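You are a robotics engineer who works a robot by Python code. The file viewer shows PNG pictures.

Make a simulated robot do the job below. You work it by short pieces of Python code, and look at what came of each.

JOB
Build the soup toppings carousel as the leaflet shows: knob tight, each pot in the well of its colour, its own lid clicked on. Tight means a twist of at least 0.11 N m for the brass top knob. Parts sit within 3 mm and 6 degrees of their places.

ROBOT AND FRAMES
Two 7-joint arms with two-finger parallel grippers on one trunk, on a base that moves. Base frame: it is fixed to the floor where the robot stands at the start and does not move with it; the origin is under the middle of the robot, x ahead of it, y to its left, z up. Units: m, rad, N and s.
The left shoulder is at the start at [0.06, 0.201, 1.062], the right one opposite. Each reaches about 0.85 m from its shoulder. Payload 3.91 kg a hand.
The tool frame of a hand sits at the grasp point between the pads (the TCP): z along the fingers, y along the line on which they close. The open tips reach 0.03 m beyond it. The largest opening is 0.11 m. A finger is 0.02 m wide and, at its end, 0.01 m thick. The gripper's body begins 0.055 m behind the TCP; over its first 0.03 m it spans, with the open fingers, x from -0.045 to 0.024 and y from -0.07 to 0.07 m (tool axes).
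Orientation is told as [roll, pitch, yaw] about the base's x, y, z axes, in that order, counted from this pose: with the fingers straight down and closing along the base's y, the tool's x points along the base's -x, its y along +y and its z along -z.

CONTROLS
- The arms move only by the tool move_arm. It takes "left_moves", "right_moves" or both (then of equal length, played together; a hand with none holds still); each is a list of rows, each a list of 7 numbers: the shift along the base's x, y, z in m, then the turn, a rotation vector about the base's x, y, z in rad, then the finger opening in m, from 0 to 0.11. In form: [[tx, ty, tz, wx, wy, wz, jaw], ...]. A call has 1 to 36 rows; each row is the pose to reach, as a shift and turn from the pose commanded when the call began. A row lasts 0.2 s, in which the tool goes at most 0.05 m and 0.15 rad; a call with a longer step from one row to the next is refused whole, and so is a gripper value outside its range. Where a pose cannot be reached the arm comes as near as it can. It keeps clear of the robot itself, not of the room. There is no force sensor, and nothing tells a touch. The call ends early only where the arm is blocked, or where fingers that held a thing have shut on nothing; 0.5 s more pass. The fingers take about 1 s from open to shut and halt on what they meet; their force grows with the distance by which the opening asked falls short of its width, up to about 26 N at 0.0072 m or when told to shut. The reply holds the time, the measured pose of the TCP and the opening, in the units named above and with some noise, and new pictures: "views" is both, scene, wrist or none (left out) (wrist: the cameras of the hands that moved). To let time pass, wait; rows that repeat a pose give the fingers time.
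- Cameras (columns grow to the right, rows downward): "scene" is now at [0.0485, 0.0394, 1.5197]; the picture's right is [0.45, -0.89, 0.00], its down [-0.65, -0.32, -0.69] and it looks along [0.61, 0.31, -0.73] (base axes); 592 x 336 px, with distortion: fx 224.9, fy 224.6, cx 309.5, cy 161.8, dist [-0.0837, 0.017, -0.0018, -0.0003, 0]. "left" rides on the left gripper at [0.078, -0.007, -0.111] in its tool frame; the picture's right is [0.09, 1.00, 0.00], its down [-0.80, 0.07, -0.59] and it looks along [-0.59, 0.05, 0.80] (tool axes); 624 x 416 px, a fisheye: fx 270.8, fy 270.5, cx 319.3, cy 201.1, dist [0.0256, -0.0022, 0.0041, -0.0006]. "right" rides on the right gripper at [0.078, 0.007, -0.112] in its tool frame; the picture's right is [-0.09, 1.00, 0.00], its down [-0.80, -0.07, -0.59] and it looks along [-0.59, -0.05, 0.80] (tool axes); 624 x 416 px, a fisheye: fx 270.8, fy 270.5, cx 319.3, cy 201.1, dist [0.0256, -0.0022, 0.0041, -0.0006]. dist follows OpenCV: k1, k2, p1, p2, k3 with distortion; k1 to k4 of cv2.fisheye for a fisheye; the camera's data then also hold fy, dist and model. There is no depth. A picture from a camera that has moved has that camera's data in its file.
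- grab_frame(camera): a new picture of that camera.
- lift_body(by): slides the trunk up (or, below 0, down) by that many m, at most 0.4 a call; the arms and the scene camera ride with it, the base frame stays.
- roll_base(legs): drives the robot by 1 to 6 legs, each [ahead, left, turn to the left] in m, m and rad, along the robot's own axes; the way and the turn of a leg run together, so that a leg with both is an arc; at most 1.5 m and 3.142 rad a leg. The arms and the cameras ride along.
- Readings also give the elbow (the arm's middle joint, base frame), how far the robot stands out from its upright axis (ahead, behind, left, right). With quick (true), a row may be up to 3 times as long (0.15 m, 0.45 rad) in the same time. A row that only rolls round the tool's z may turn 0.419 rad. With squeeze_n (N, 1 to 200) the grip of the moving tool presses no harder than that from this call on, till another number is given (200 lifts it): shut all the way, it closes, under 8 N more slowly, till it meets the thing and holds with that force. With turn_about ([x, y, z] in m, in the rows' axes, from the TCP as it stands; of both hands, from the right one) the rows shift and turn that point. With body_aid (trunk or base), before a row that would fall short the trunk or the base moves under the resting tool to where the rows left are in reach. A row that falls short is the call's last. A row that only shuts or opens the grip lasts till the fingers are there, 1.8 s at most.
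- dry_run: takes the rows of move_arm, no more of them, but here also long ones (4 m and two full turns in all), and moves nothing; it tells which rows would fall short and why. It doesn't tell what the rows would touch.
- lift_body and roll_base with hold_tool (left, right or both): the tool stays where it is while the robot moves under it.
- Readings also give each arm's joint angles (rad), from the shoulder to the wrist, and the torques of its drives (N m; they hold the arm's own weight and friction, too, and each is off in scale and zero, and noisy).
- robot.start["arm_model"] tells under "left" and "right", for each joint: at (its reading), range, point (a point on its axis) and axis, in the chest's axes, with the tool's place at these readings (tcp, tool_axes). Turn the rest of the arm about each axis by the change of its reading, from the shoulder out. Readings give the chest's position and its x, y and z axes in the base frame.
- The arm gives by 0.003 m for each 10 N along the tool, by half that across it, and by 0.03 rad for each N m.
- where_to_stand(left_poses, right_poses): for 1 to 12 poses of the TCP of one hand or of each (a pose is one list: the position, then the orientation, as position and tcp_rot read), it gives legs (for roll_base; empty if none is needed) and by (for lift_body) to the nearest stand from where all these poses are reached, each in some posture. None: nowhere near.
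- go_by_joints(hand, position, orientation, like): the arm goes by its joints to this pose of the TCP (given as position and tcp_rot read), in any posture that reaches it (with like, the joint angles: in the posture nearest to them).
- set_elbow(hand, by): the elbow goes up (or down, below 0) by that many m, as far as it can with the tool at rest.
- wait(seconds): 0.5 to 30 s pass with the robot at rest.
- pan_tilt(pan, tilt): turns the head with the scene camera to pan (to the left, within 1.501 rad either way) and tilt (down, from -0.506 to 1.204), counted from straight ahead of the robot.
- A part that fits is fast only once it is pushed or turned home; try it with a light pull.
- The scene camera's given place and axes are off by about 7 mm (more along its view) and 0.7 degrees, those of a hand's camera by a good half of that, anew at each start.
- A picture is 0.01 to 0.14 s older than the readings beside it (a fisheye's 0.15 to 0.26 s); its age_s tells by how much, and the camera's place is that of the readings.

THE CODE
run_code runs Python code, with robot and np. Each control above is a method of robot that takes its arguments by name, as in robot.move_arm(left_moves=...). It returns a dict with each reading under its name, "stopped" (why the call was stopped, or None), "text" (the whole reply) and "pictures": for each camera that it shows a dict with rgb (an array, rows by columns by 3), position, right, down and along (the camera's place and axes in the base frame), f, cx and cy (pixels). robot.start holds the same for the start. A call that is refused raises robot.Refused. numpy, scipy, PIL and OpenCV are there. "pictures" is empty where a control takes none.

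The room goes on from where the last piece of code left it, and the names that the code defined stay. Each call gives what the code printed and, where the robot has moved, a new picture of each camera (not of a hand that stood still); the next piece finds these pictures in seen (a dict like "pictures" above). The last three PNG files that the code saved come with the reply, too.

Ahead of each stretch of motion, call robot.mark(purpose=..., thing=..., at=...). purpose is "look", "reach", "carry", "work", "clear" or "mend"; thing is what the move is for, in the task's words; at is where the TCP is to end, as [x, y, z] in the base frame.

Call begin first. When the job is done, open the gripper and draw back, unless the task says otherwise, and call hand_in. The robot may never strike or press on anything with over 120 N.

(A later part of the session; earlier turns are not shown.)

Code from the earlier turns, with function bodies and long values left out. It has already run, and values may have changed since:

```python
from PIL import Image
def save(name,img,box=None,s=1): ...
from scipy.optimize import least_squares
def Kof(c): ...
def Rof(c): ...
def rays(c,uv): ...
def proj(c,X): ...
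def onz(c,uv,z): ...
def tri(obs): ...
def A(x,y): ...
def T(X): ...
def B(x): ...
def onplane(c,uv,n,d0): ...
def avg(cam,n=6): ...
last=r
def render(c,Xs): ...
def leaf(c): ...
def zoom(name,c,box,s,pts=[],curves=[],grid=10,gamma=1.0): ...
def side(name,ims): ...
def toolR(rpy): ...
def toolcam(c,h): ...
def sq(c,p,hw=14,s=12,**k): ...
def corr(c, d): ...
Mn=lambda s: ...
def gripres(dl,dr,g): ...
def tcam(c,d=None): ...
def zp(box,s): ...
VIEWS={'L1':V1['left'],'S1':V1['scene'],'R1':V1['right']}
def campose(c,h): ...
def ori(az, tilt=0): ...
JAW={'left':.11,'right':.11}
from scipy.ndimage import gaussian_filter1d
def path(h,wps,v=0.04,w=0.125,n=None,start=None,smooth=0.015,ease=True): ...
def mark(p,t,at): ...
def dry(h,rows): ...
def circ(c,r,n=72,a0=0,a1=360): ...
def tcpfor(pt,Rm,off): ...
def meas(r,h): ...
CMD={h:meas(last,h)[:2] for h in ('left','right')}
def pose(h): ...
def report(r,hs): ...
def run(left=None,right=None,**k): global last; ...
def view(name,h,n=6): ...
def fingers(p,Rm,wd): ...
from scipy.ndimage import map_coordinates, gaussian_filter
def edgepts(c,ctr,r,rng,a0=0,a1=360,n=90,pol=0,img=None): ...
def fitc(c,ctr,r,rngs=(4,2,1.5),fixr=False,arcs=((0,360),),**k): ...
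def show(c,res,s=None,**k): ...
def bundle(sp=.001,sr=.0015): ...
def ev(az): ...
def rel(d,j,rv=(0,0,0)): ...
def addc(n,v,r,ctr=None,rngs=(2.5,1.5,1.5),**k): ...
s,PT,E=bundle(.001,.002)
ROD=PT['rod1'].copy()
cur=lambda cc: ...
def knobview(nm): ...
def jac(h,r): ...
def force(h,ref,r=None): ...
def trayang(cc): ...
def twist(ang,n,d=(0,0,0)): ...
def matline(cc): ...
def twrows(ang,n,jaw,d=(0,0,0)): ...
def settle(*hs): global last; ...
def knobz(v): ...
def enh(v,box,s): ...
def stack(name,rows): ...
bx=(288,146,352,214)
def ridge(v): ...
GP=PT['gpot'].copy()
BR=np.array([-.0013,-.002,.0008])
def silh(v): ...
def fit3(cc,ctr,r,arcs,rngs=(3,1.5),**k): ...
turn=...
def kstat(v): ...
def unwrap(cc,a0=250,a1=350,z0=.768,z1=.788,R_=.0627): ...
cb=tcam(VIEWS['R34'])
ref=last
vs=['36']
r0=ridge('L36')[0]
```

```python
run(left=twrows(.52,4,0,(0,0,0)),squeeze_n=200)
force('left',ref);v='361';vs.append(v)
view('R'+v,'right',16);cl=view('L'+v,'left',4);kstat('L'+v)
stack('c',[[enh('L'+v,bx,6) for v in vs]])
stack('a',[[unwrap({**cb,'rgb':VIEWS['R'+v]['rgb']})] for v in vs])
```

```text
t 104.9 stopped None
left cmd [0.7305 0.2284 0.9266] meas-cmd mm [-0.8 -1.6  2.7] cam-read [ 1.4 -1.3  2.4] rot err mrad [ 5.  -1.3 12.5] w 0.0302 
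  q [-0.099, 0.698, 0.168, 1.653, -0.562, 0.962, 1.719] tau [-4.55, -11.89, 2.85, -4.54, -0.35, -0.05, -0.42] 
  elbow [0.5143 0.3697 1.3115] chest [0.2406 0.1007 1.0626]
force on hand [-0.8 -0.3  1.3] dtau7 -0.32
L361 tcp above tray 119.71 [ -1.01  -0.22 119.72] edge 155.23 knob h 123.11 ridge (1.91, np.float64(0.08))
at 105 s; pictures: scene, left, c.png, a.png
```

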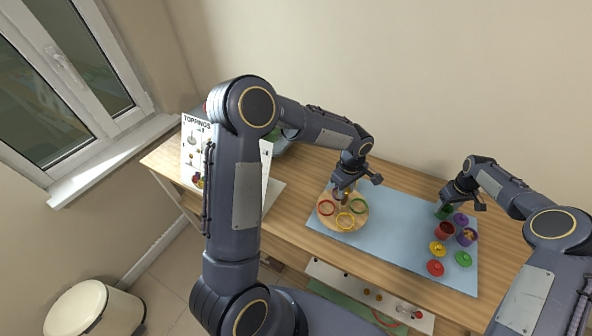

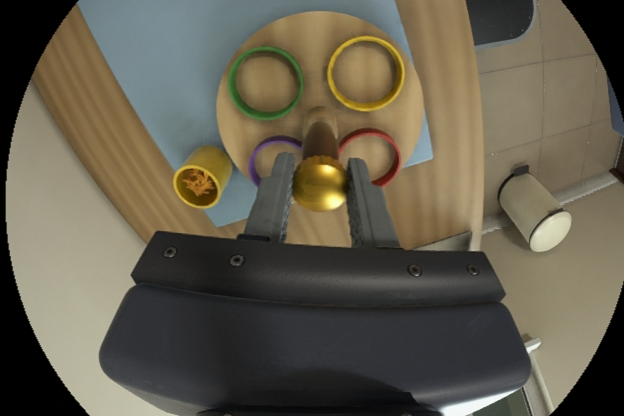

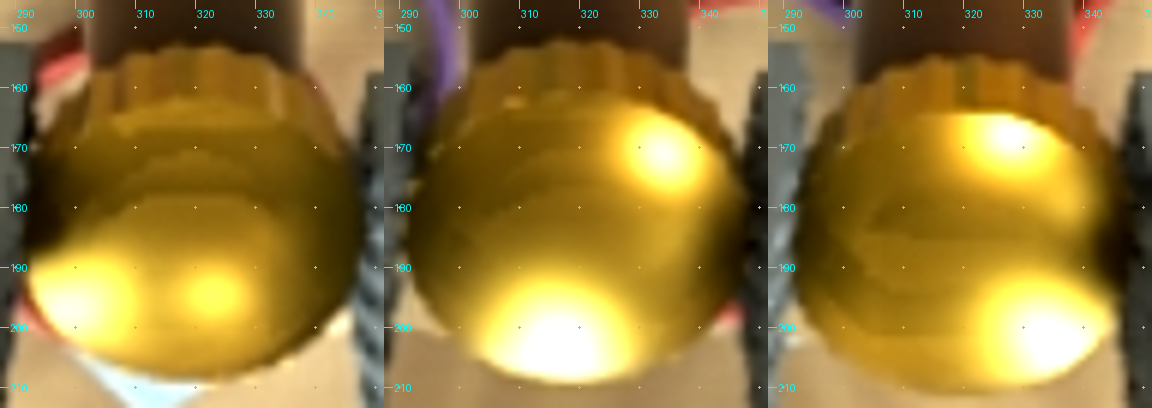

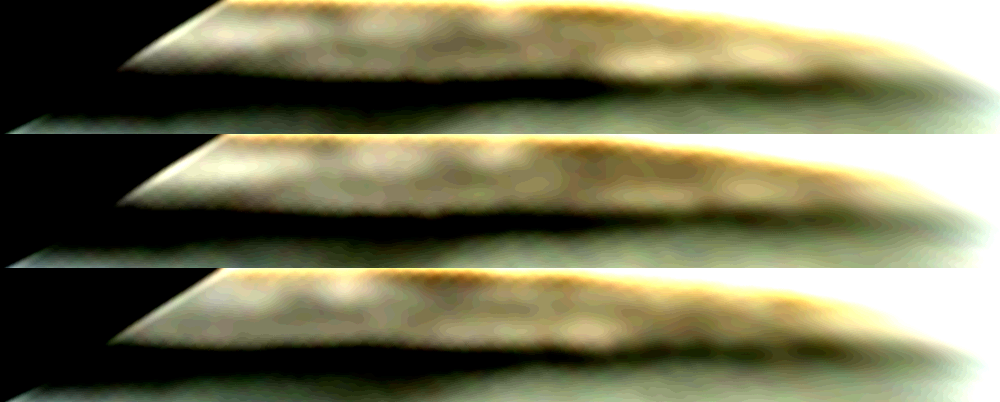

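```python
BL=np.array([-.0008,-.0006,.002]); YP=PT['ypot'].copy(); py=np.r_[YP[:2],.834]-BL
mark('reach','yellow pot',py)
def soft(rows):
    a,b=np.array(rows[-2]),np.array(rows[-1]); return rows[:-1]+[list(map(float,a+(b-a)*.85)),rows[-1]]
p0=CMD['left'][0]; JAW['left']=.05
rows=[rel([0,0,0],.05)]+soft(path('left',[(p0+[0,0,.05],ori(245),.06),(p0+[.05,.005,.05],ori(235),.07),(py+[0,0,.08],ori(218),.072),(py+[0,0,.028],ori(215),.072)],smooth=.01))
dry('left',rows)
run(left=rows)
cl=view('L37','left');cs=view('S37','scene')
ry=fit3(cl,YP,.0238,((0,360),),rngs=(5,3,1.5),pol=1);p,Rm=VIEWS['L37']['tcp'];print(ry[:3],ry[0]-p)
ry2=fitc(cl,YP,.0238,rngs=(5,3,1.5),pol=1);print(ry2[:3],ry2[0]-p)
ry3=fitc(cl,ry2[0],.0272,rngs=(2,1.5),pol=-1,arcs=((-50,120),));print(ry3[:3])
side('a',[show(cl,ry,5),zoom(None,cs,(305,160,385,245),8)])
```

```text
11 every row is in reach
t 107.9 stopped None
left cmd [0.8733 0.2429 0.86  ] meas-cmd mm [-2.3 -1.7  3.1] cam-read [ 0.2 -0.6  1.2] rot err mrad [-3.7  3.8  0.1] w 0.0732 
  q [0.009, 1.133, 0.239, 0.986, -0.62, 1.154, 1.005] tau [-6.91, -17.54, 3.0, -5.07, 0.03, -0.07, 0.03] 
  elbow [0.6047 0.3547 1.1974] chest [0.2414 0.0998 1.0627]
(array([0.8732, 0.2418, 0.8187]), 0.0238, np.float64(0.10437616629494638)) [ 0.0023  0.0006 -0.0444]
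(array([0.8727, 0.2413, 0.8201]), np.float64(0.02358453608015717), np.float64(0.10184250527994099)) [ 0.0017  0.0001 -0.043 ]
(array([0.8725, 0.2412, 0.8201]), np.float64(0.02719489177170564), np.float64(0.12572839427418112))
at 108 s; pictures: scene, left, a.png
```

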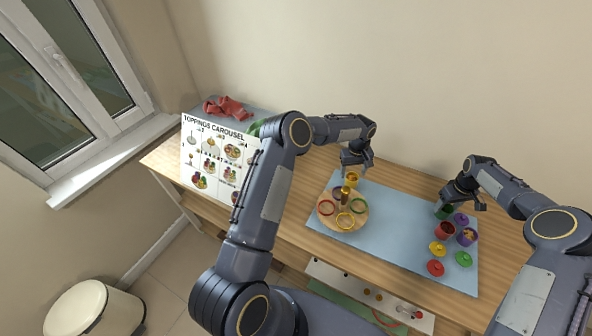

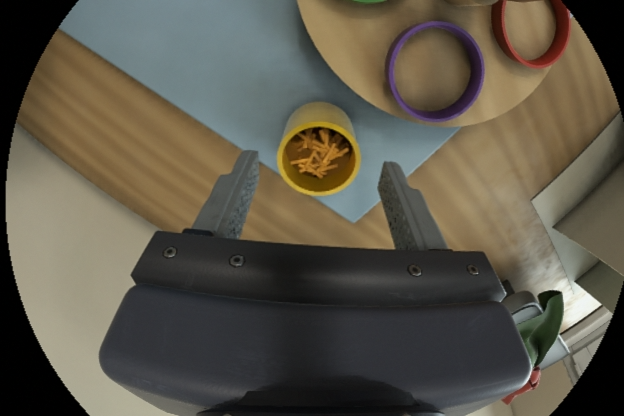

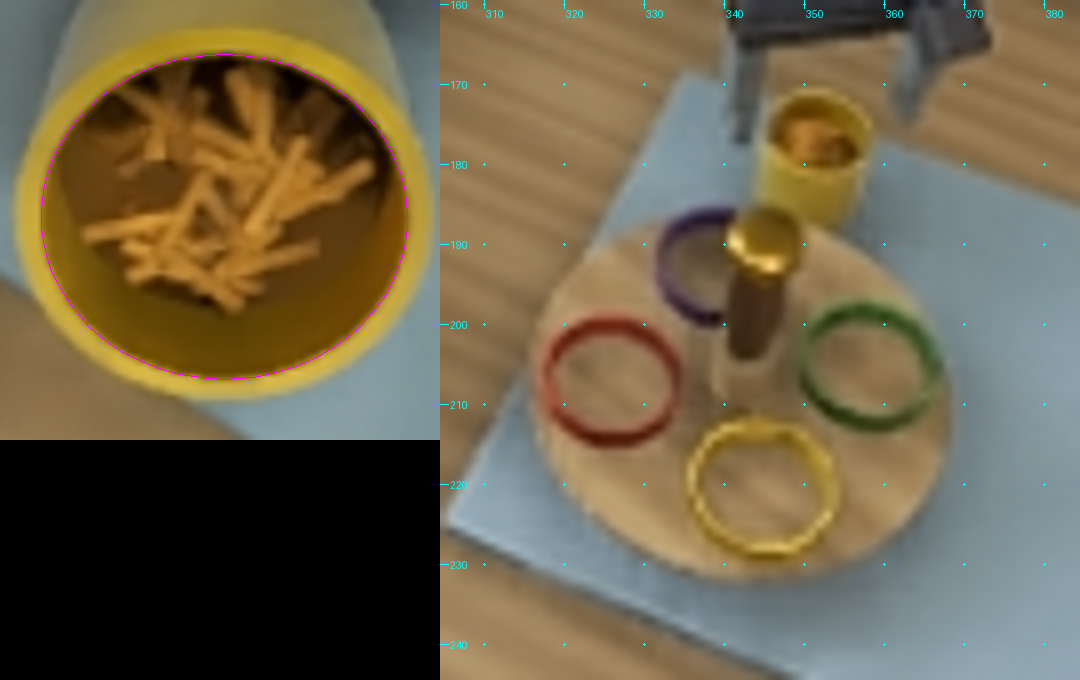

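```python
c302=tcam(VIEWS['L302']); wy=np.r_[(ROD+.058*ev(225))[:2],.82]
def chroma(cc):
    im=cc['rgb'].astype(float)+8; return np.log(im)*60
a1=fitc(c302,wy,.0315,rngs=(1.5,1.5,1),img=chroma(c302)[...,2],pol=1);print('outer',a1[:3], np.linalg.norm((a1[0]-fitc(c302,[*ROD[:2],.808],.095,arcs=((90,340),))[0])[:2]))
rp=fitc(cl,np.r_[(ROD+.058*ev(28))[:2],.82],.0315,rngs=(3,1.5,1),img=chroma(cl)[...,1]-chroma(cl)[...,2],pol=1);print('purple',rp[:3]);d=rp[0]-ROD;A0=np.degrees(np.arctan2(d[1],d[0]));print(A0,np.hypot(*d[:2]))
side('b',[show(c302,a1,8),show(cl,rp,6)])
p0=CMD['left'][0]; d=np.array([.0019,.0003,-.028])
run(left=[rel(d*f,j) for f,j in ((.3,.072),(.7,.068),(1,.064),(1,0))],squeeze_n=15)
cl=view('L38','left'); ry=fit3(cl,YP,.0236,((0,360),),rngs=(5,3,1.5),pol=1);p,Rm=VIEWS['L38']['tcp'];ptool=Rm.T@(ry[0]-p);print(ptool)
zpick=CMD['left'][0][2]
def well(n): return np.r_[(ROD+.058*ev(A0+{'p':0,'r':90,'y':180,'g':270}[n]))[:2],.82]
def polar(a,r,z): return np.r_[(ROD+r*ev(a))[:2],z]
if .05<last['left_width']<.056:
    p0=CMD['left'][0]; pt=well('y')-ori(215)@ptool-BL; pt[2]=zpick+.037+.032
    mark('carry','yellow pot',pt-[0,0,.032])
    run(left=soft(path('left',[(p0+[0,0,.075],None,0),(polar(345,.11,.92),None,0),(polar(298,.093,.92),None,0),(polar(250,.078,.916),None,0),(pt,None,0)],v=.03,smooth=.01)))
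    cl=view('L39','left');p,Rm=VIEWS['L39']['tcp'];pc=p+Rm@ptool
    zoom('a',cl,(240,40,400,250),5,curves=[proj(cl,circ(well('y'),.0315)),proj(cl,circ(pc,.027)),proj(cl,circ(pc-[0,0,.049],.027))])
```

```text
outer (array([0.6895, 0.1873, 0.82  ]), np.float64(0.03266087917195469), np.float64(0.10548629034056978)) 0.05820902508262992
purple (array([0.7812, 0.2558, 0.82  ]), np.float64(0.031159255937860533), np.float64(0.12058666778549601))
28.61151398415604 0.057343893539870856
t 109.8 stopped None
left cmd [0.8752 0.2432 0.832 ] meas-cmd mm [-0.8 -1.   1. ] cam-read [ 0.  -0.3  1.6] rot err mrad [0.9 1.3 0.8] w 0.0533 
  q [0.028, 1.194, 0.25, 0.958, -0.656, 1.122, 1.012] tau [-6.35, -18.73, 3.13, -4.27, 0.07, 0.08, -0.08] 
  elbow [0.6097 0.3471 1.176 ] chest [0.2415 0.0998 1.0626]
[ 0.0021 -0.      0.0119]
t 113.3 stopped None
left cmd [0.6825 0.2024 0.901 ] meas-cmd mm [-0.1 -0.7  1.5] cam-read [ 0.9 -1.1  0.7] rot err mrad [0.7 1.9 0.6] w 0.053 
  q [-0.087, 0.702, 0.251, 1.829, -0.679, 0.862, 1.415] tau [-4.33, -12.62, 3.19, -3.75, -0.02, -0.16, -0.07] 
  elbow [0.5196 0.3707 1.3097] chest [0.2407 0.1012 1.064 ]
at 113 s; pictures: scene, left, b.png, a.png
```

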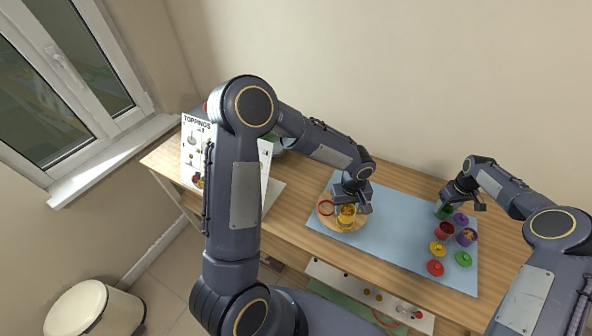

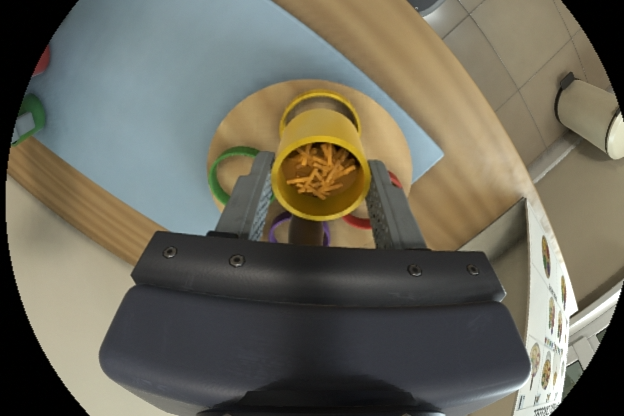

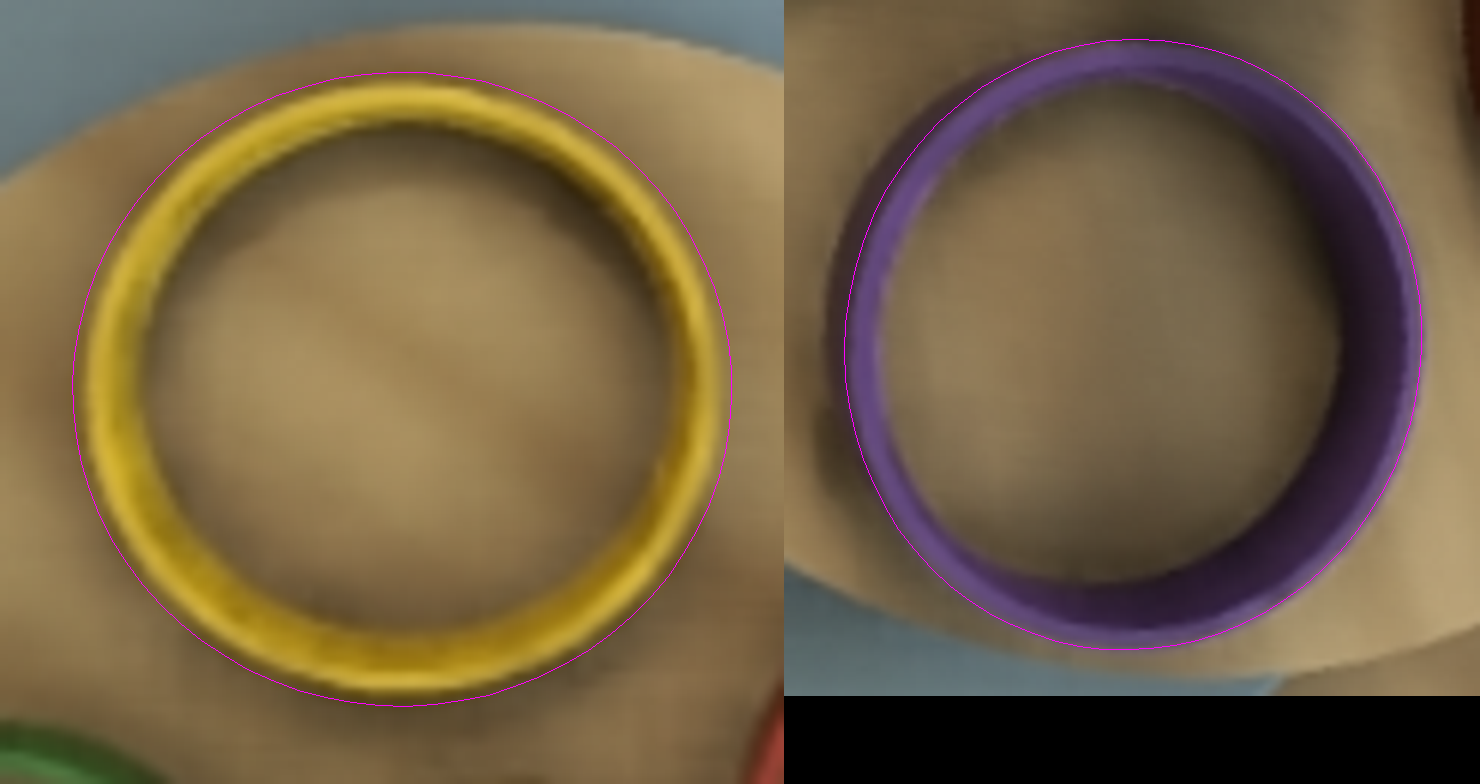

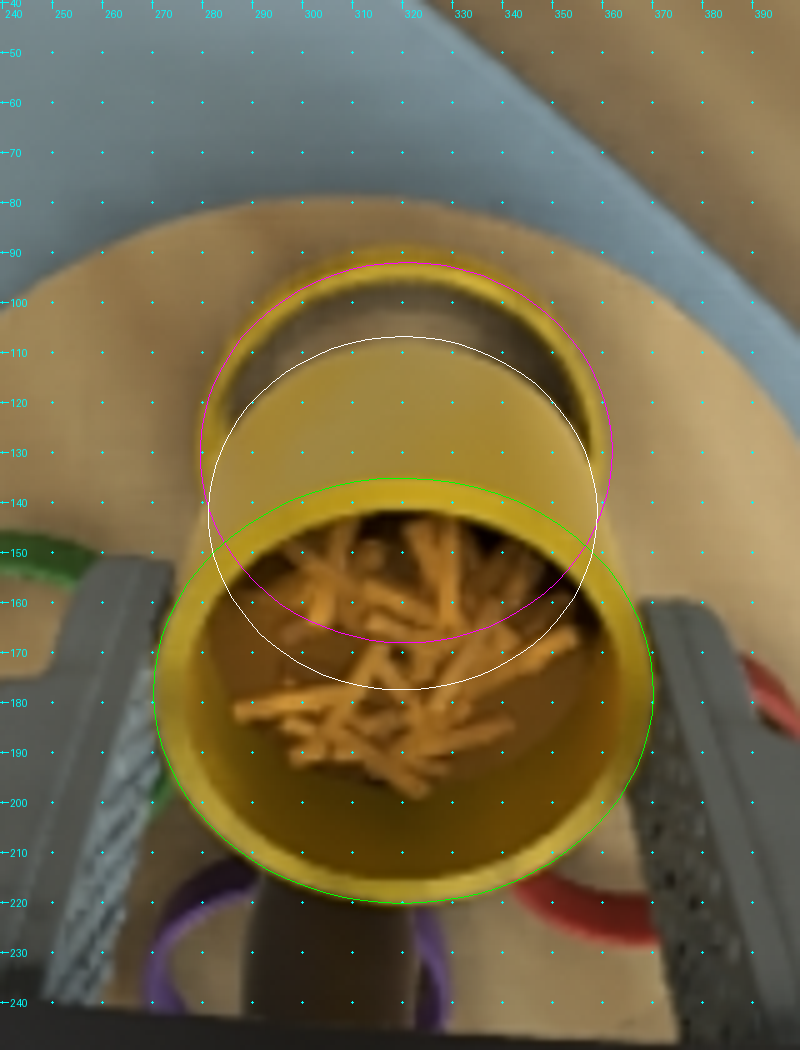

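```python
rw=fitc(cl,well('y'),.0287,rngs=(2,1.5),arcs=((135,295),),fixr=True,pol=1);print(rw[:3],pc)
d=np.r_[(rw[0]-pc)[:2],0];print(d); assert np.linalg.norm(d)<.003
ref=last
run(left=[rel(d+[0,0,-z],0) for z in (.006,.015,.023,.029,.033)])
force('left',ref)
cl=view('L40','left');p,Rm=VIEWS['L40']['tcp'];pc=p+Rm@ptool
ry=fit3(cl,pc,.0236,((0,360),),pol=1);rt=fit3(cl,[*ROD[:2],.808],.095,((130,290),));print(Rm.T@(ry[0]-p),ry[0],rt[0],ry[0]-rt[0])
zoom('a',cl,(240,40,400,250),5)
```

```text
(array([0.68  , 0.1997, 0.82  ]), 0.0287, np.float64(0.14499171872101185)) [0.6806 0.2005 0.8905]
[-0.0007 -0.0008  0.    ]
t 114.5 stopped None
left cmd [0.6818 0.2017 0.868 ] meas-cmd mm [-0.6 -1.   1.3] cam-read [ 0.6 -0.7  0.4] rot err mrad [2.3 0.7 1.6] w 0.053 
  q [-0.098, 0.771, 0.204, 1.843, -0.726, 0.773, 1.456] tau [-5.27, -11.2, 3.18, -3.31, 0.1, -0.18, 0.0] 
  elbow [0.5326 0.362  1.2995] chest [0.2407 0.1012 1.0641]
force on hand [0.6 1.1 2.3] dtau7 0.07
[ 0.0022 -0.      0.0119] [0.6795 0.1995 0.8575] [0.7306 0.2282 0.807 ] [-0.0511 -0.0287  0.0505]
at 115 s; pictures: scene, left, a.png
```

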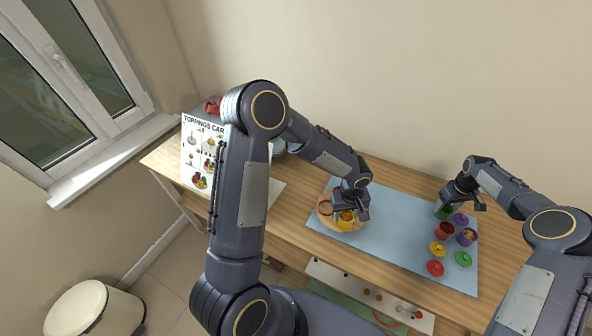

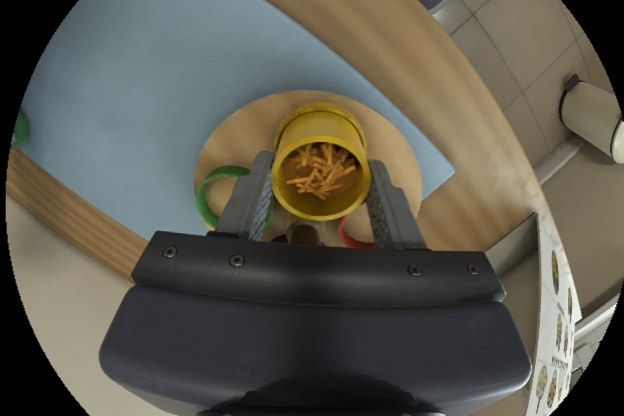

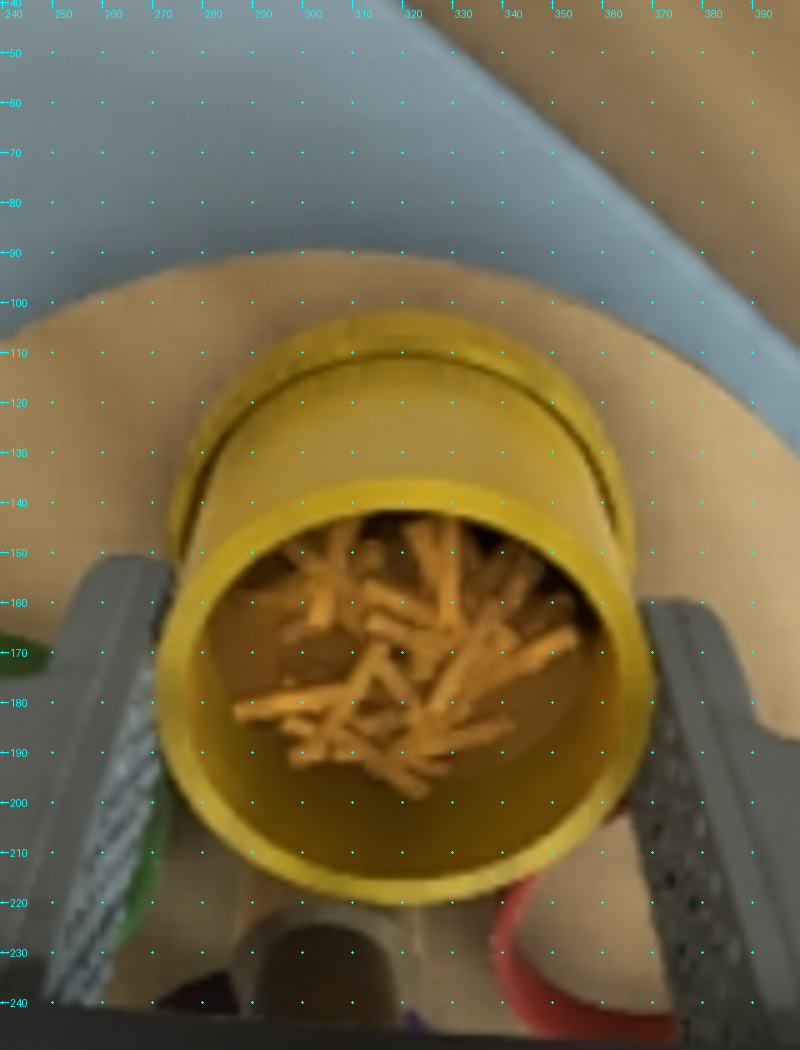

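```python
cb=tcam(VIEWS['R361']);rg=fit3(cb,GP,.0234,((0,360),),rngs=(5,3,1.5),pol=1);p,Rm=VIEWS['R361']['tcp'];print(Rm.T@(rg[0]-p))
mark('carry','green pot',polar(298.8,.058,.872))
run(left=[rel([0,0,-.0015],0),rel([0,0,-.0015],.07)],right=[rel([0,0,0],.064),rel([0,0,0],0)],squeeze_n=15)
c=view('R41','right');cl=view('L41','left')
ry=fit3(cl,pc,.0236,((0,360),),pol=1);rt=fit3(cl,[*ROD[:2],.808],.095,((130,290),));d=ry[0]-rt[0];print('yellow rel tray',d);A0=np.degrees(np.arctan2(d[1],d[0]))+180;print(A0)
rg=fit3(c,GP,.0234,((0,360),),rngs=(5,3,1.5),pol=1);p,Rm=VIEWS['R41']['tcp'];ptool=Rm.T@(rg[0]-p);print(ptool)
zpick=CMD['right'][0][2]
assert .05<last['right_width']<.056
p0=CMD['right'][0];pl=CMD['left'][0];Rg=ori(280)
pt=well('g')-Rg@ptool-BR; pt[2]=zpick+.036+.032
rr=soft(path('right',[(p0+[0,0,.05],ori(217),0),(p0+[-.02,.06,.095],ori(235),0),(pt+[.012,-.035,.016],ori(278),0),(pt,Rg,0)],v=.033,smooth=.012))
rl=path('left',[(pl+[0,0,.06],None,.07),([.60,.25,.98],None,.07),([.53,.46,.99],None,.07)],n=11); rl+=[rl[-1]]*(len(rr)-11)
dry('right',rr);dry('left',rl)
run(left=rl,right=rr)
def wellcheck(nm,n,az):
    global c,pc
    c=view(nm,'right');p,Rm=VIEWS[nm]['tcp'];pc=p+Rm@ptool
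    rp=fit3(c,pc,.0234,((0,360),),pol=1);print('pot in tool',Rm.T@(rp[0]-p))
    rt=fitc(c,[*ROD[:2],.808],.095,arcs=((az-80,az+80),),fixr=True);print('tray',rt[:3])
    rw=fitc(c,well(n),.0287,rngs=(2,1.5),arcs=((az-75,az+75),),fixr=True);print('well',rw[:3],'pot',pc,'d',rw[0]-pc)
    side('a',[zoom(None,c,(250,50,400,230),5,curves=[proj(c,circ(rw[0],.0287)),proj(c,circ(pc,.027)),proj(c,circ(pc-[0,0,.049],.027))],gamma=.7),zoom(None,c,(250,50,400,230),5,gamma=.7)])
    return np.r_[(rw[0]-pc)[:2],0]
d=wellcheck('R42','g',280)
```

```text
[0.0003 0.0012 0.0141]
t 116.1 stopped None
left cmd [0.6818 0.2017 0.8665] meas-cmd mm [-0.  -1.5  0.7] cam-read [-0.4 -0.4  0. ] rot err mrad [2.3 2.4 0.6] w 0.0701 
  q [-0.099, 0.777, 0.202, 1.84, -0.728, 0.771, 1.456] tau [-4.75, -12.67, 3.25, -3.31, 0.02, -0.06, -0.02] 
  elbow [0.5323 0.364  1.2968] chest [0.2407 0.1012 1.064 ]
right cmd [ 0.8884 -0.1143  0.8342] meas-cmd mm [-1.6 -1.3  1.3] cam-read [-1.  -0.7 -1.3] rot err mrad [1.4 1.9 0.7] w 0.0524 
  q [0.134, 1.183, 0.246, 0.883, -0.639, 1.155, -0.37] tau [-8.32, -25.0, 2.88, -4.0, 0.03, 0.02, -0.05] 
  elbow [ 0.6081 -0.1822  1.1674] chest [0.2407 0.1012 1.064 ]
yellow rel tray [-0.0509 -0.0288  0.0489]
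29.549641000448105
[-0.0004 -0.0002  0.0142]
15 right hand would fall short: row 13, 14, 15 (row 13: the arm would meet the other arm; short by 0.015 m and 0.017 rad; the last pose is in reach with the trunk moved by -0.2 m; with body_aid the robot looks for a place from which the rows are in reach)
15 every row is in reach
t 120.2 stopped None
left cmd [0.53 0.46 0.99] meas-cmd mm [-0.3 -0.2  2. ] cam-read [ 0.7 -1.  -0.7] rot err mrad [2.4 2.8 0.4] w 0.0701 
  q [0.436, -0.058, 0.016, 2.154, -0.401, 0.935, 0.417] tau [-1.5, -5.97, 2.12, -4.59, -0.01, -0.02, -0.01] 
  elbow [0.2836 0.4108 1.3832] chest [0.2393 0.1021 1.0629]
right cmd [0.7607 0.1795 0.9022] meas-cmd mm [-2.   0.1  2.2] cam-read [ 0.8  0.1 -0.8] rot err mrad [ 2.8  1.6 -3.6] w 0.0524 
  q [-0.307, 1.152, 0.459, 1.183, -0.778, 1.194, -0.777] tau [-6.97, -23.64, 4.3, -3.15, 0.03, 0.01, 0.03] 
  elbow [ 0.588  -0.0595  1.2224] chest [0.2393 0.1021 1.0629]
pot in tool [-0.0003 -0.0001  0.014 ]
tray (array([0.7298, 0.2277, 0.808 ]), 0.095, np.float64(0.1697268774418625))
well (array([0.758 , 0.1782, 0.82  ]), 0.0287, np.float64(0.19820726160484775)) pot [0.7587 0.1801 0.8902] d [-0.0007 -0.0018 -0.0702]
at 120 s; pictures: scene, right, left, a.png
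```

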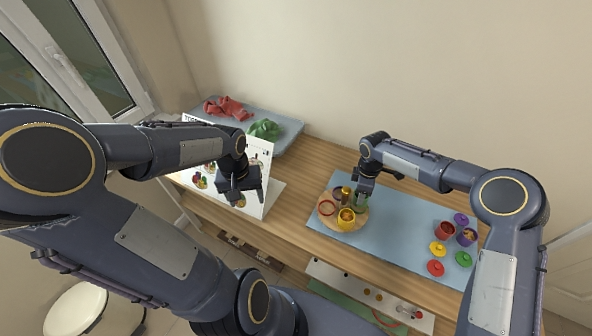

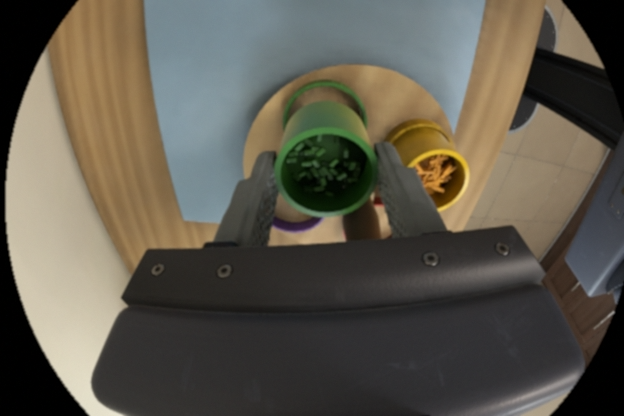

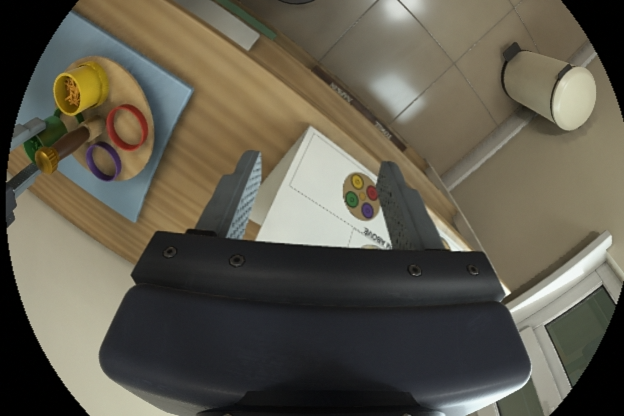

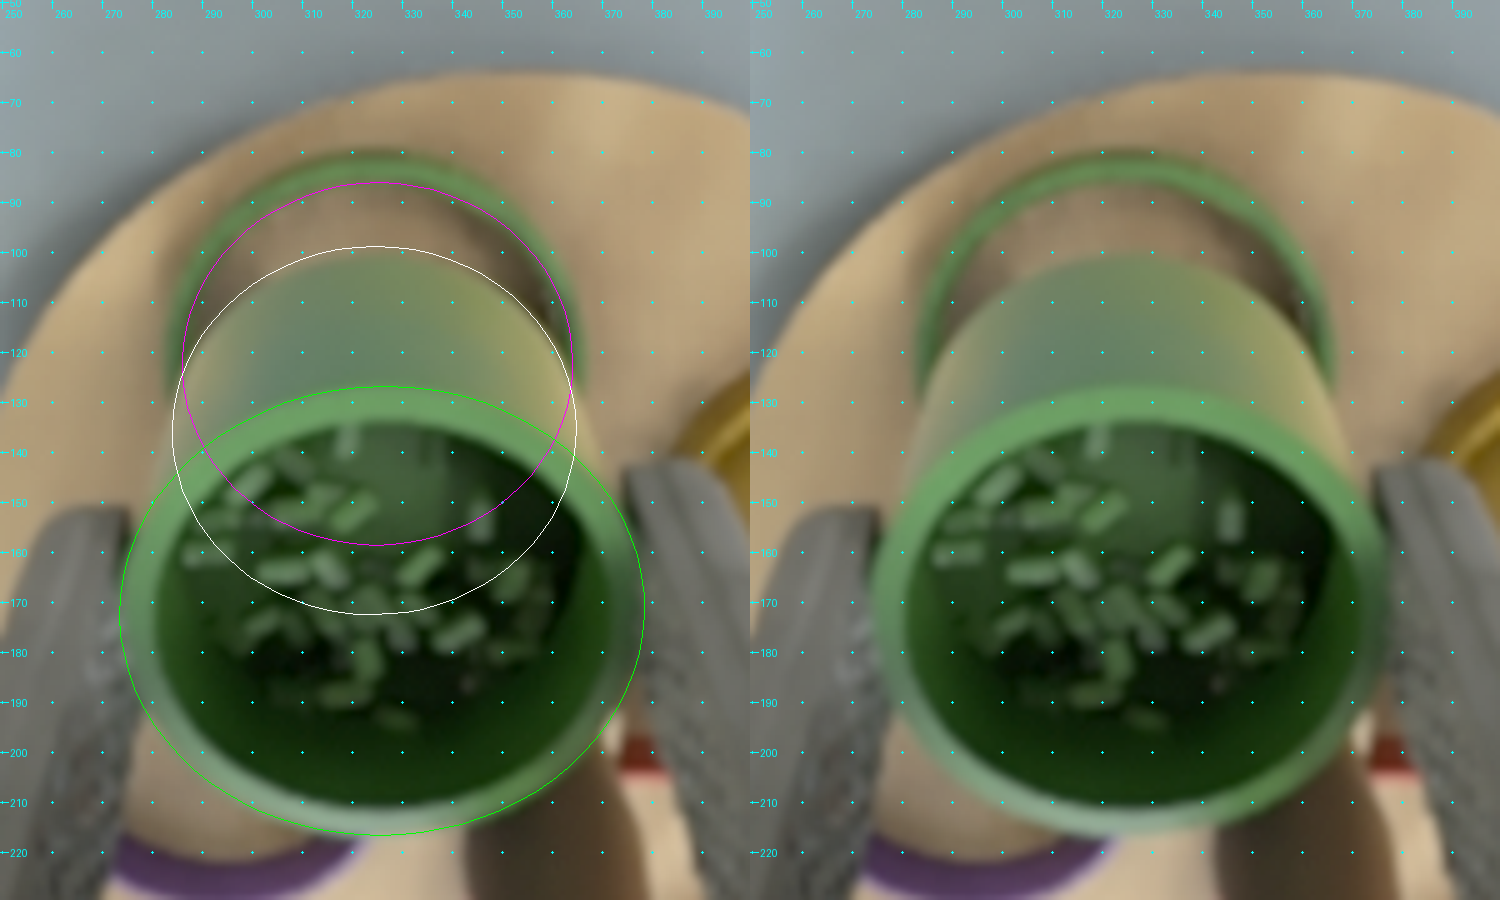

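```python
def setpot(nm,d,az):
    global A0,c
    ref=last
    run(right=[rel(d+[0,0,-z],0) for z in (.006,.015,.023,.030,.0348)])
    force('right',ref)
    c=view(nm,'right');p,Rm=VIEWS[nm]['tcp'];pc=p+Rm@ptool
    ry=fit3(c,pc,.0234,((0,360),),pol=1);rt=fit3(c,[*ROD[:2],.808],.095,((az-80,az+80),));dd=ry[0]-rt[0];print('in tool',Rm.T@(ry[0]-p),'pot',ry[0],'tray',rt[0],'rel',dd,np.degrees(np.arctan2(dd[1],dd[0])),np.hypot(*dd[:2]))
    return np.linalg.norm(Rm.T@(ry[0]-p)-ptool)<.002 and ry[0][2]<.859
def potcheck(nm,X):
    global c
    c=view(nm,'right');rg=fitc(c,X,.0234,rngs=(6,3,1.5),pol=1);p,Rm=VIEWS[nm]['tcp'];print(rg[:3],rg[0]-p); show(c,rg,6,gamma=.7).save('b.png')
    return rg[0]-p
assert setpot('R43',d,280)
zoom('a',c,(220,50,480,250),4,gamma=.7)
RP=PT['rpot'].copy(); pr=np.r_[RP[:2],.834]-BR; p0=CMD['right'][0]; JAW['right']=.068
mark('reach','red pot',pr)
run(right=[rel([0,0,0],.068)]+soft(path('right',[(p0+[0,0,.04],None,.068),(p0+[.01,-.06,.055],ori(275),.07),(pr+[0,.03,.07],ori(242),.07),(pr+[0,0,.028],ori(240),.07)],smooth=.012)))
d=potcheck('R44',RP)
```

```text
t 121.5 stopped None
right cmd [0.7599 0.1777 0.8674] meas-cmd mm [-0.7 -1.6  3.9] cam-read [ 2.2  0.2 -0.4] rot err mrad [ 7.   1.7 -2.4] w 0.0524 
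  q [-0.29, 1.197, 0.433, 1.203, -0.798, 1.126, -0.77] tau [-5.84, -20.01, 3.43, -2.88, -0.01, -0.12, 0.02] 
  elbow [ 0.5995 -0.0621  1.2074] chest [0.2388 0.1019 1.0631]
force on hand [-1.  -0.7  6.4] dtau7 -0.01
in tool [-0.0002 -0.0001  0.0139] pot [0.7593 0.1764 0.8574] tray [0.7311 0.2275 0.8057] rel [ 0.0282 -0.0511  0.0517] -61.07281676158487 0.05837874224963989
t 125.7 stopped None
right cmd [ 0.8043 -0.1236  0.8612] meas-cmd mm [-0.8 -1.9  2.3] cam-read [ 1.2  1.2 -0.8] rot err mrad [-4.7  0.8  4.9] w 0.0708 
  q [0.213, 0.913, 0.297, 1.363, -0.714, 1.009, -0.656] tau [-7.08, -21.64, 3.82, -3.2, 0.05, 0.03, 0.02] 
  elbow [ 0.5579 -0.2276  1.2364] chest [0.2391 0.1014 1.0604]
(array([ 0.8044, -0.1242,  0.8201]), np.float64(0.023636941304203293), np.float64(0.10503096559681156)) [ 0.0008  0.0013 -0.0434]
at 126 s; pictures: scene, right, a.png, b.png
```

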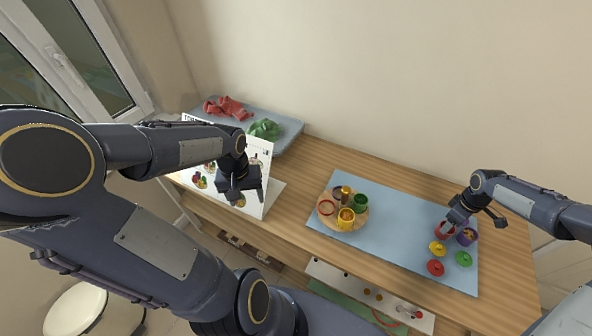

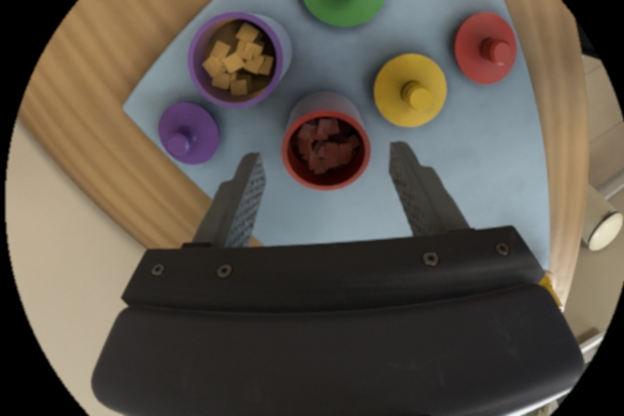

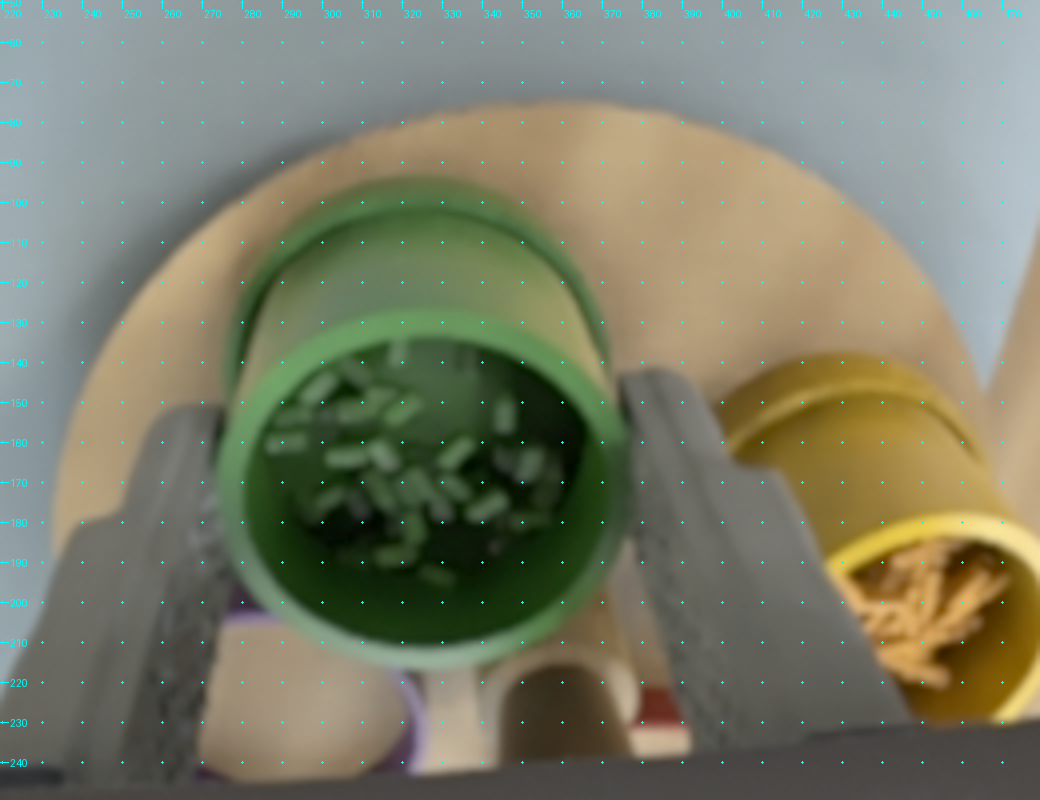

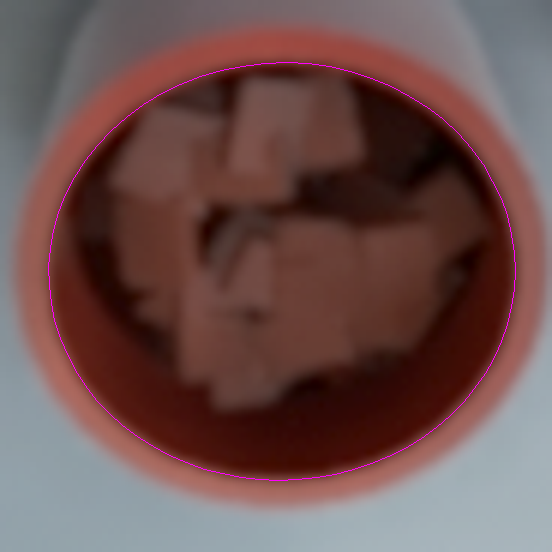

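```python
def grabpot(nm,d,X):
    global ptool,zpick,c
    d=np.r_[d[:2]*.8,d[2]+.015]
    run(right=[rel(d*f,j) for f,j in ((.3,.07),(.7,.067),(1,.064),(1,0))],squeeze_n=15)
    c=view(nm,'right');rg=fit3(c,X,.0234,((0,360),),rngs=(5,3,1.5),pol=1);p,Rm=VIEWS[nm]['tcp'];ptool=Rm.T@(rg[0]-p);print(ptool)
    zpick=CMD['right'][0][2]; assert .05<last['right_width']<.056
def go(rows):
    t=robot.dry_run(right_moves=rows)['text'];print(len(rows),t); assert t.startswith('every'); return run(right=rows)
grabpot('R45',d,RP); A0=29.2
p0=CMD['right'][0];Rg=ori(145)
pt=well('r')-Rg@ptool-BR; pt[2]=zpick+.036+.032
mark('carry','red pot',pt-[0,0,.034])
go(soft(path('right',[(p0+[0,0,.05],ori(238),0),(p0+[-.03,.06,.11],ori(222),0),(polar(255,.13,.955),ori(185),0),(polar(205,.09,.955),ori(168),0),(polar(155,.08,.952),ori(152),0),(pt+[0,.003,.035],Rg,0),(pt,Rg,0)],v=.035,smooth=.01)))
d=wellcheck('R46','r',145)
```

```text
t 127.6 stopped None
right cmd [ 0.805  -0.1225  0.8328] meas-cmd mm [-0.5 -3.2  0.8] cam-read [ 1.8  0.6 -0.1] rot err mrad [-2.4  4.2  0. ] w 0.0536 
  q [0.22, 0.97, 0.274, 1.354, -0.731, 0.956, -0.644] tau [-6.88, -22.15, 4.02, -3.07, 0.1, 0.07, 0.0] 
  elbow [ 0.5702 -0.2241  1.2192] chest [0.2392 0.1013 1.0604]
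[ 0.0018 -0.0001  0.0121]
20 every row is in reach
t 132.5 stopped None
right cmd [0.7054 0.2801 0.9008] meas-cmd mm [-1.6 -1.1  0.1] cam-read [-0.2  1.5  1. ] rot err mrad [0.6 1.9 0.5] w 0.0536 
  q [-0.721, 1.21, 0.045, 1.091, -0.333, 1.107, 1.539] tau [-5.67, -25.18, 1.71, -4.01, -0.01, -0.11, 0.06] 
  elbow [0.535  0.0521 1.2447] chest [0.2402 0.1027 1.0628]
pot in tool [ 0.0019 -0.0002  0.0117]
tray (array([0.7299, 0.2269, 0.808 ]), 0.095, np.float64(0.18662739715908117))
well (array([0.7019, 0.2788, 0.82  ]), 0.0287, np.float64(0.6315344745735142)) pot [0.7022 0.2799 0.8888] d [-0.0003 -0.001  -0.0688]
at 133 s; pictures: scene, right, a.png
```

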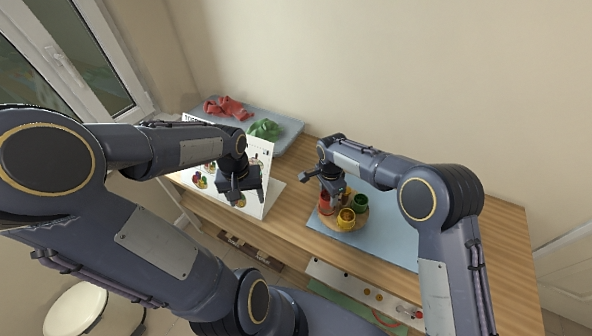

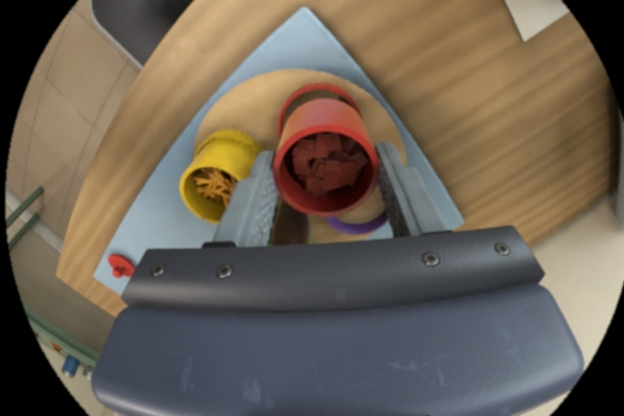

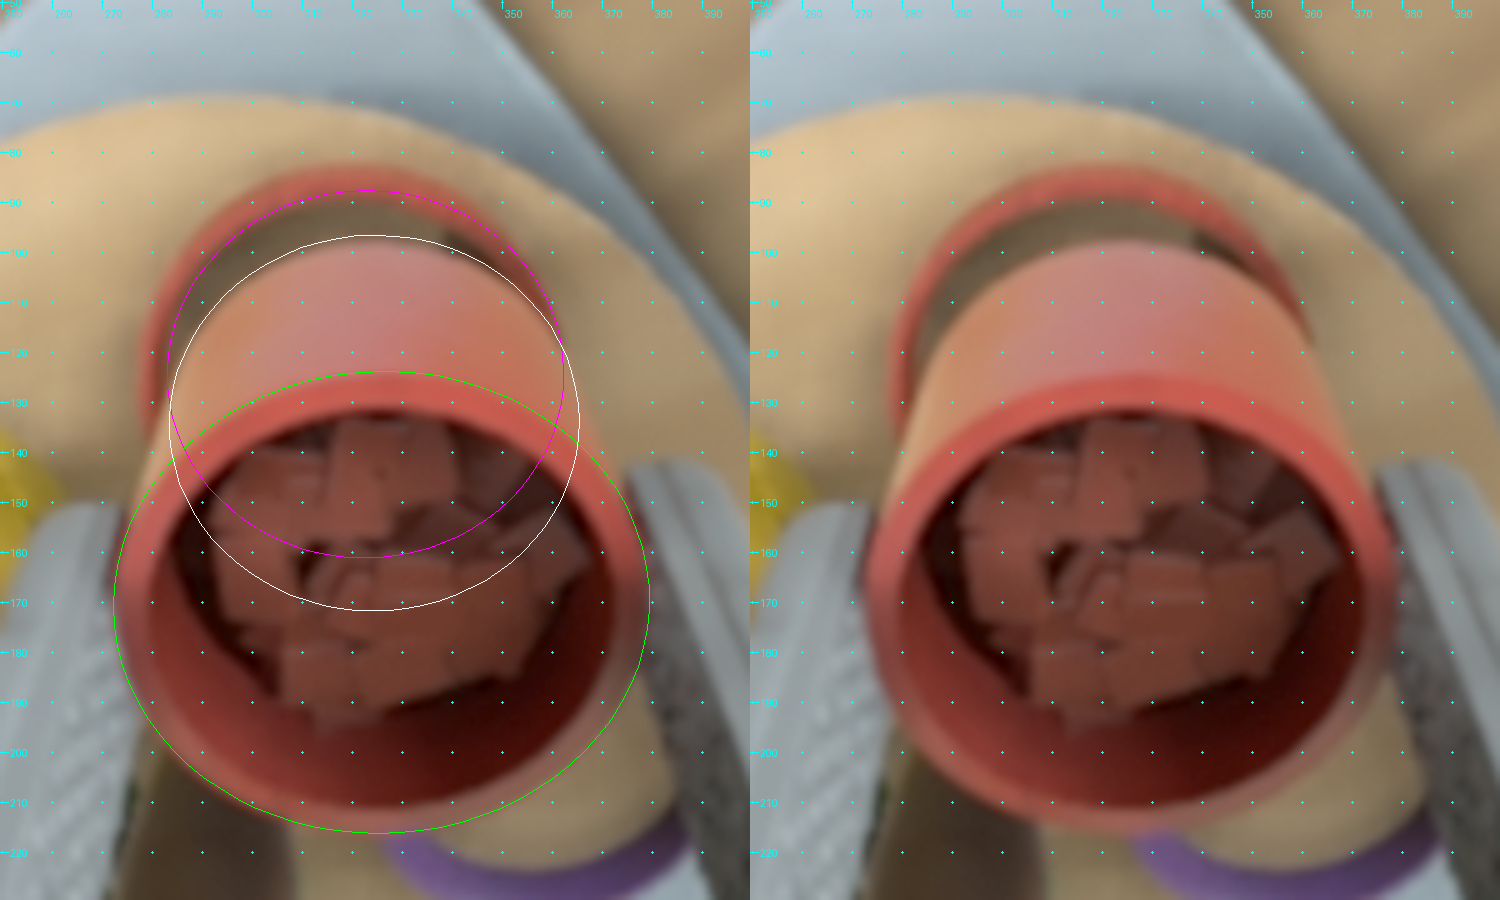

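```python
im=c['rgb'].astype(float)
rw=fitc(c,well('r'),.0287,rngs=(3,1.5),arcs=((95,225),),fixr=True,pol=1,img=im[...,0]-im[...,1]);print(rw[:3],rw[0]-pc)
d=np.r_[(rw[0]-pc)[:2],0]; assert np.linalg.norm(d)<.004
assert setpot('R47',d,145)
zoom('a',c,(170,50,430,250),4,gamma=.7)
PP=PT['ppot'].copy(); pr=np.r_[PP[:2],.834]-BR; p0=CMD['right'][0]; JAW['right']=.068
mark('reach','purple pot',pr)
go([rel([0,0,0],.068)]+soft(path('right',[(p0+[0,0,.085],None,.068),(polar(200,.05,.99),ori(165),.07),(polar(262,.14,.98),ori(195),.07),(pr+[0,.03,.07],ori(262),.07),(pr+[0,0,.028],ori(265),.07)],smooth=.01)))
d=potcheck('R48',PP)
```

```text
(array([0.7016, 0.2767, 0.82  ]), 0.0287, np.float64(0.2500535013328588)) [-0.0006 -0.0031 -0.0688]
t 133.8 stopped None
right cmd [0.7048 0.2769 0.866 ] meas-cmd mm [-1.7 -0.8  3.9] cam-read [ 0.1  1.  -1. ] rot err mrad [ 3.  -0.   1.8] w 0.0536 
  q [-0.709, 1.251, 0.033, 1.117, -0.339, 1.035, 1.541] tau [-5.31, -20.9, 0.8, -3.1, -0.09, 0.03, 0.02] 
  elbow [0.5426 0.0574 1.2337] chest [0.24   0.1026 1.063 ]
force on hand [-0.3  0.2  6.5] dtau7 -0.04
in tool [ 0.0019 -0.0002  0.0117] pot [0.7014 0.2771 0.8581] tray [0.7306 0.2275 0.8055] rel [-0.0292  0.0496  0.0527] 120.45800427104867 0.057570119905387365
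24 every row is in reach
t 140.2 stopped None
right cmd [ 0.8129 -0.1984  0.8612] meas-cmd mm [-0.8  0.1  0.1] cam-read [-0.2 -0.4 -0.3] rot err mrad [ 1.9  2.5 -4.3] w 0.0686 
  q [0.374, 0.918, 0.356, 1.278, -0.738, 1.054, -1.237] tau [-7.38, -22.27, 4.24, -3.27, 0.06, 0.06, 0.0] 
  elbow [ 0.5485 -0.2634  1.2241] chest [0.2396 0.1001 1.0625]
(array([ 0.8126, -0.2002,  0.82  ]), np.float64(0.023634473136454132), np.float64(0.110652927589267)) [ 0.0005 -0.0019 -0.0413]
at 140 s; pictures: scene, right, a.png, b.png
```

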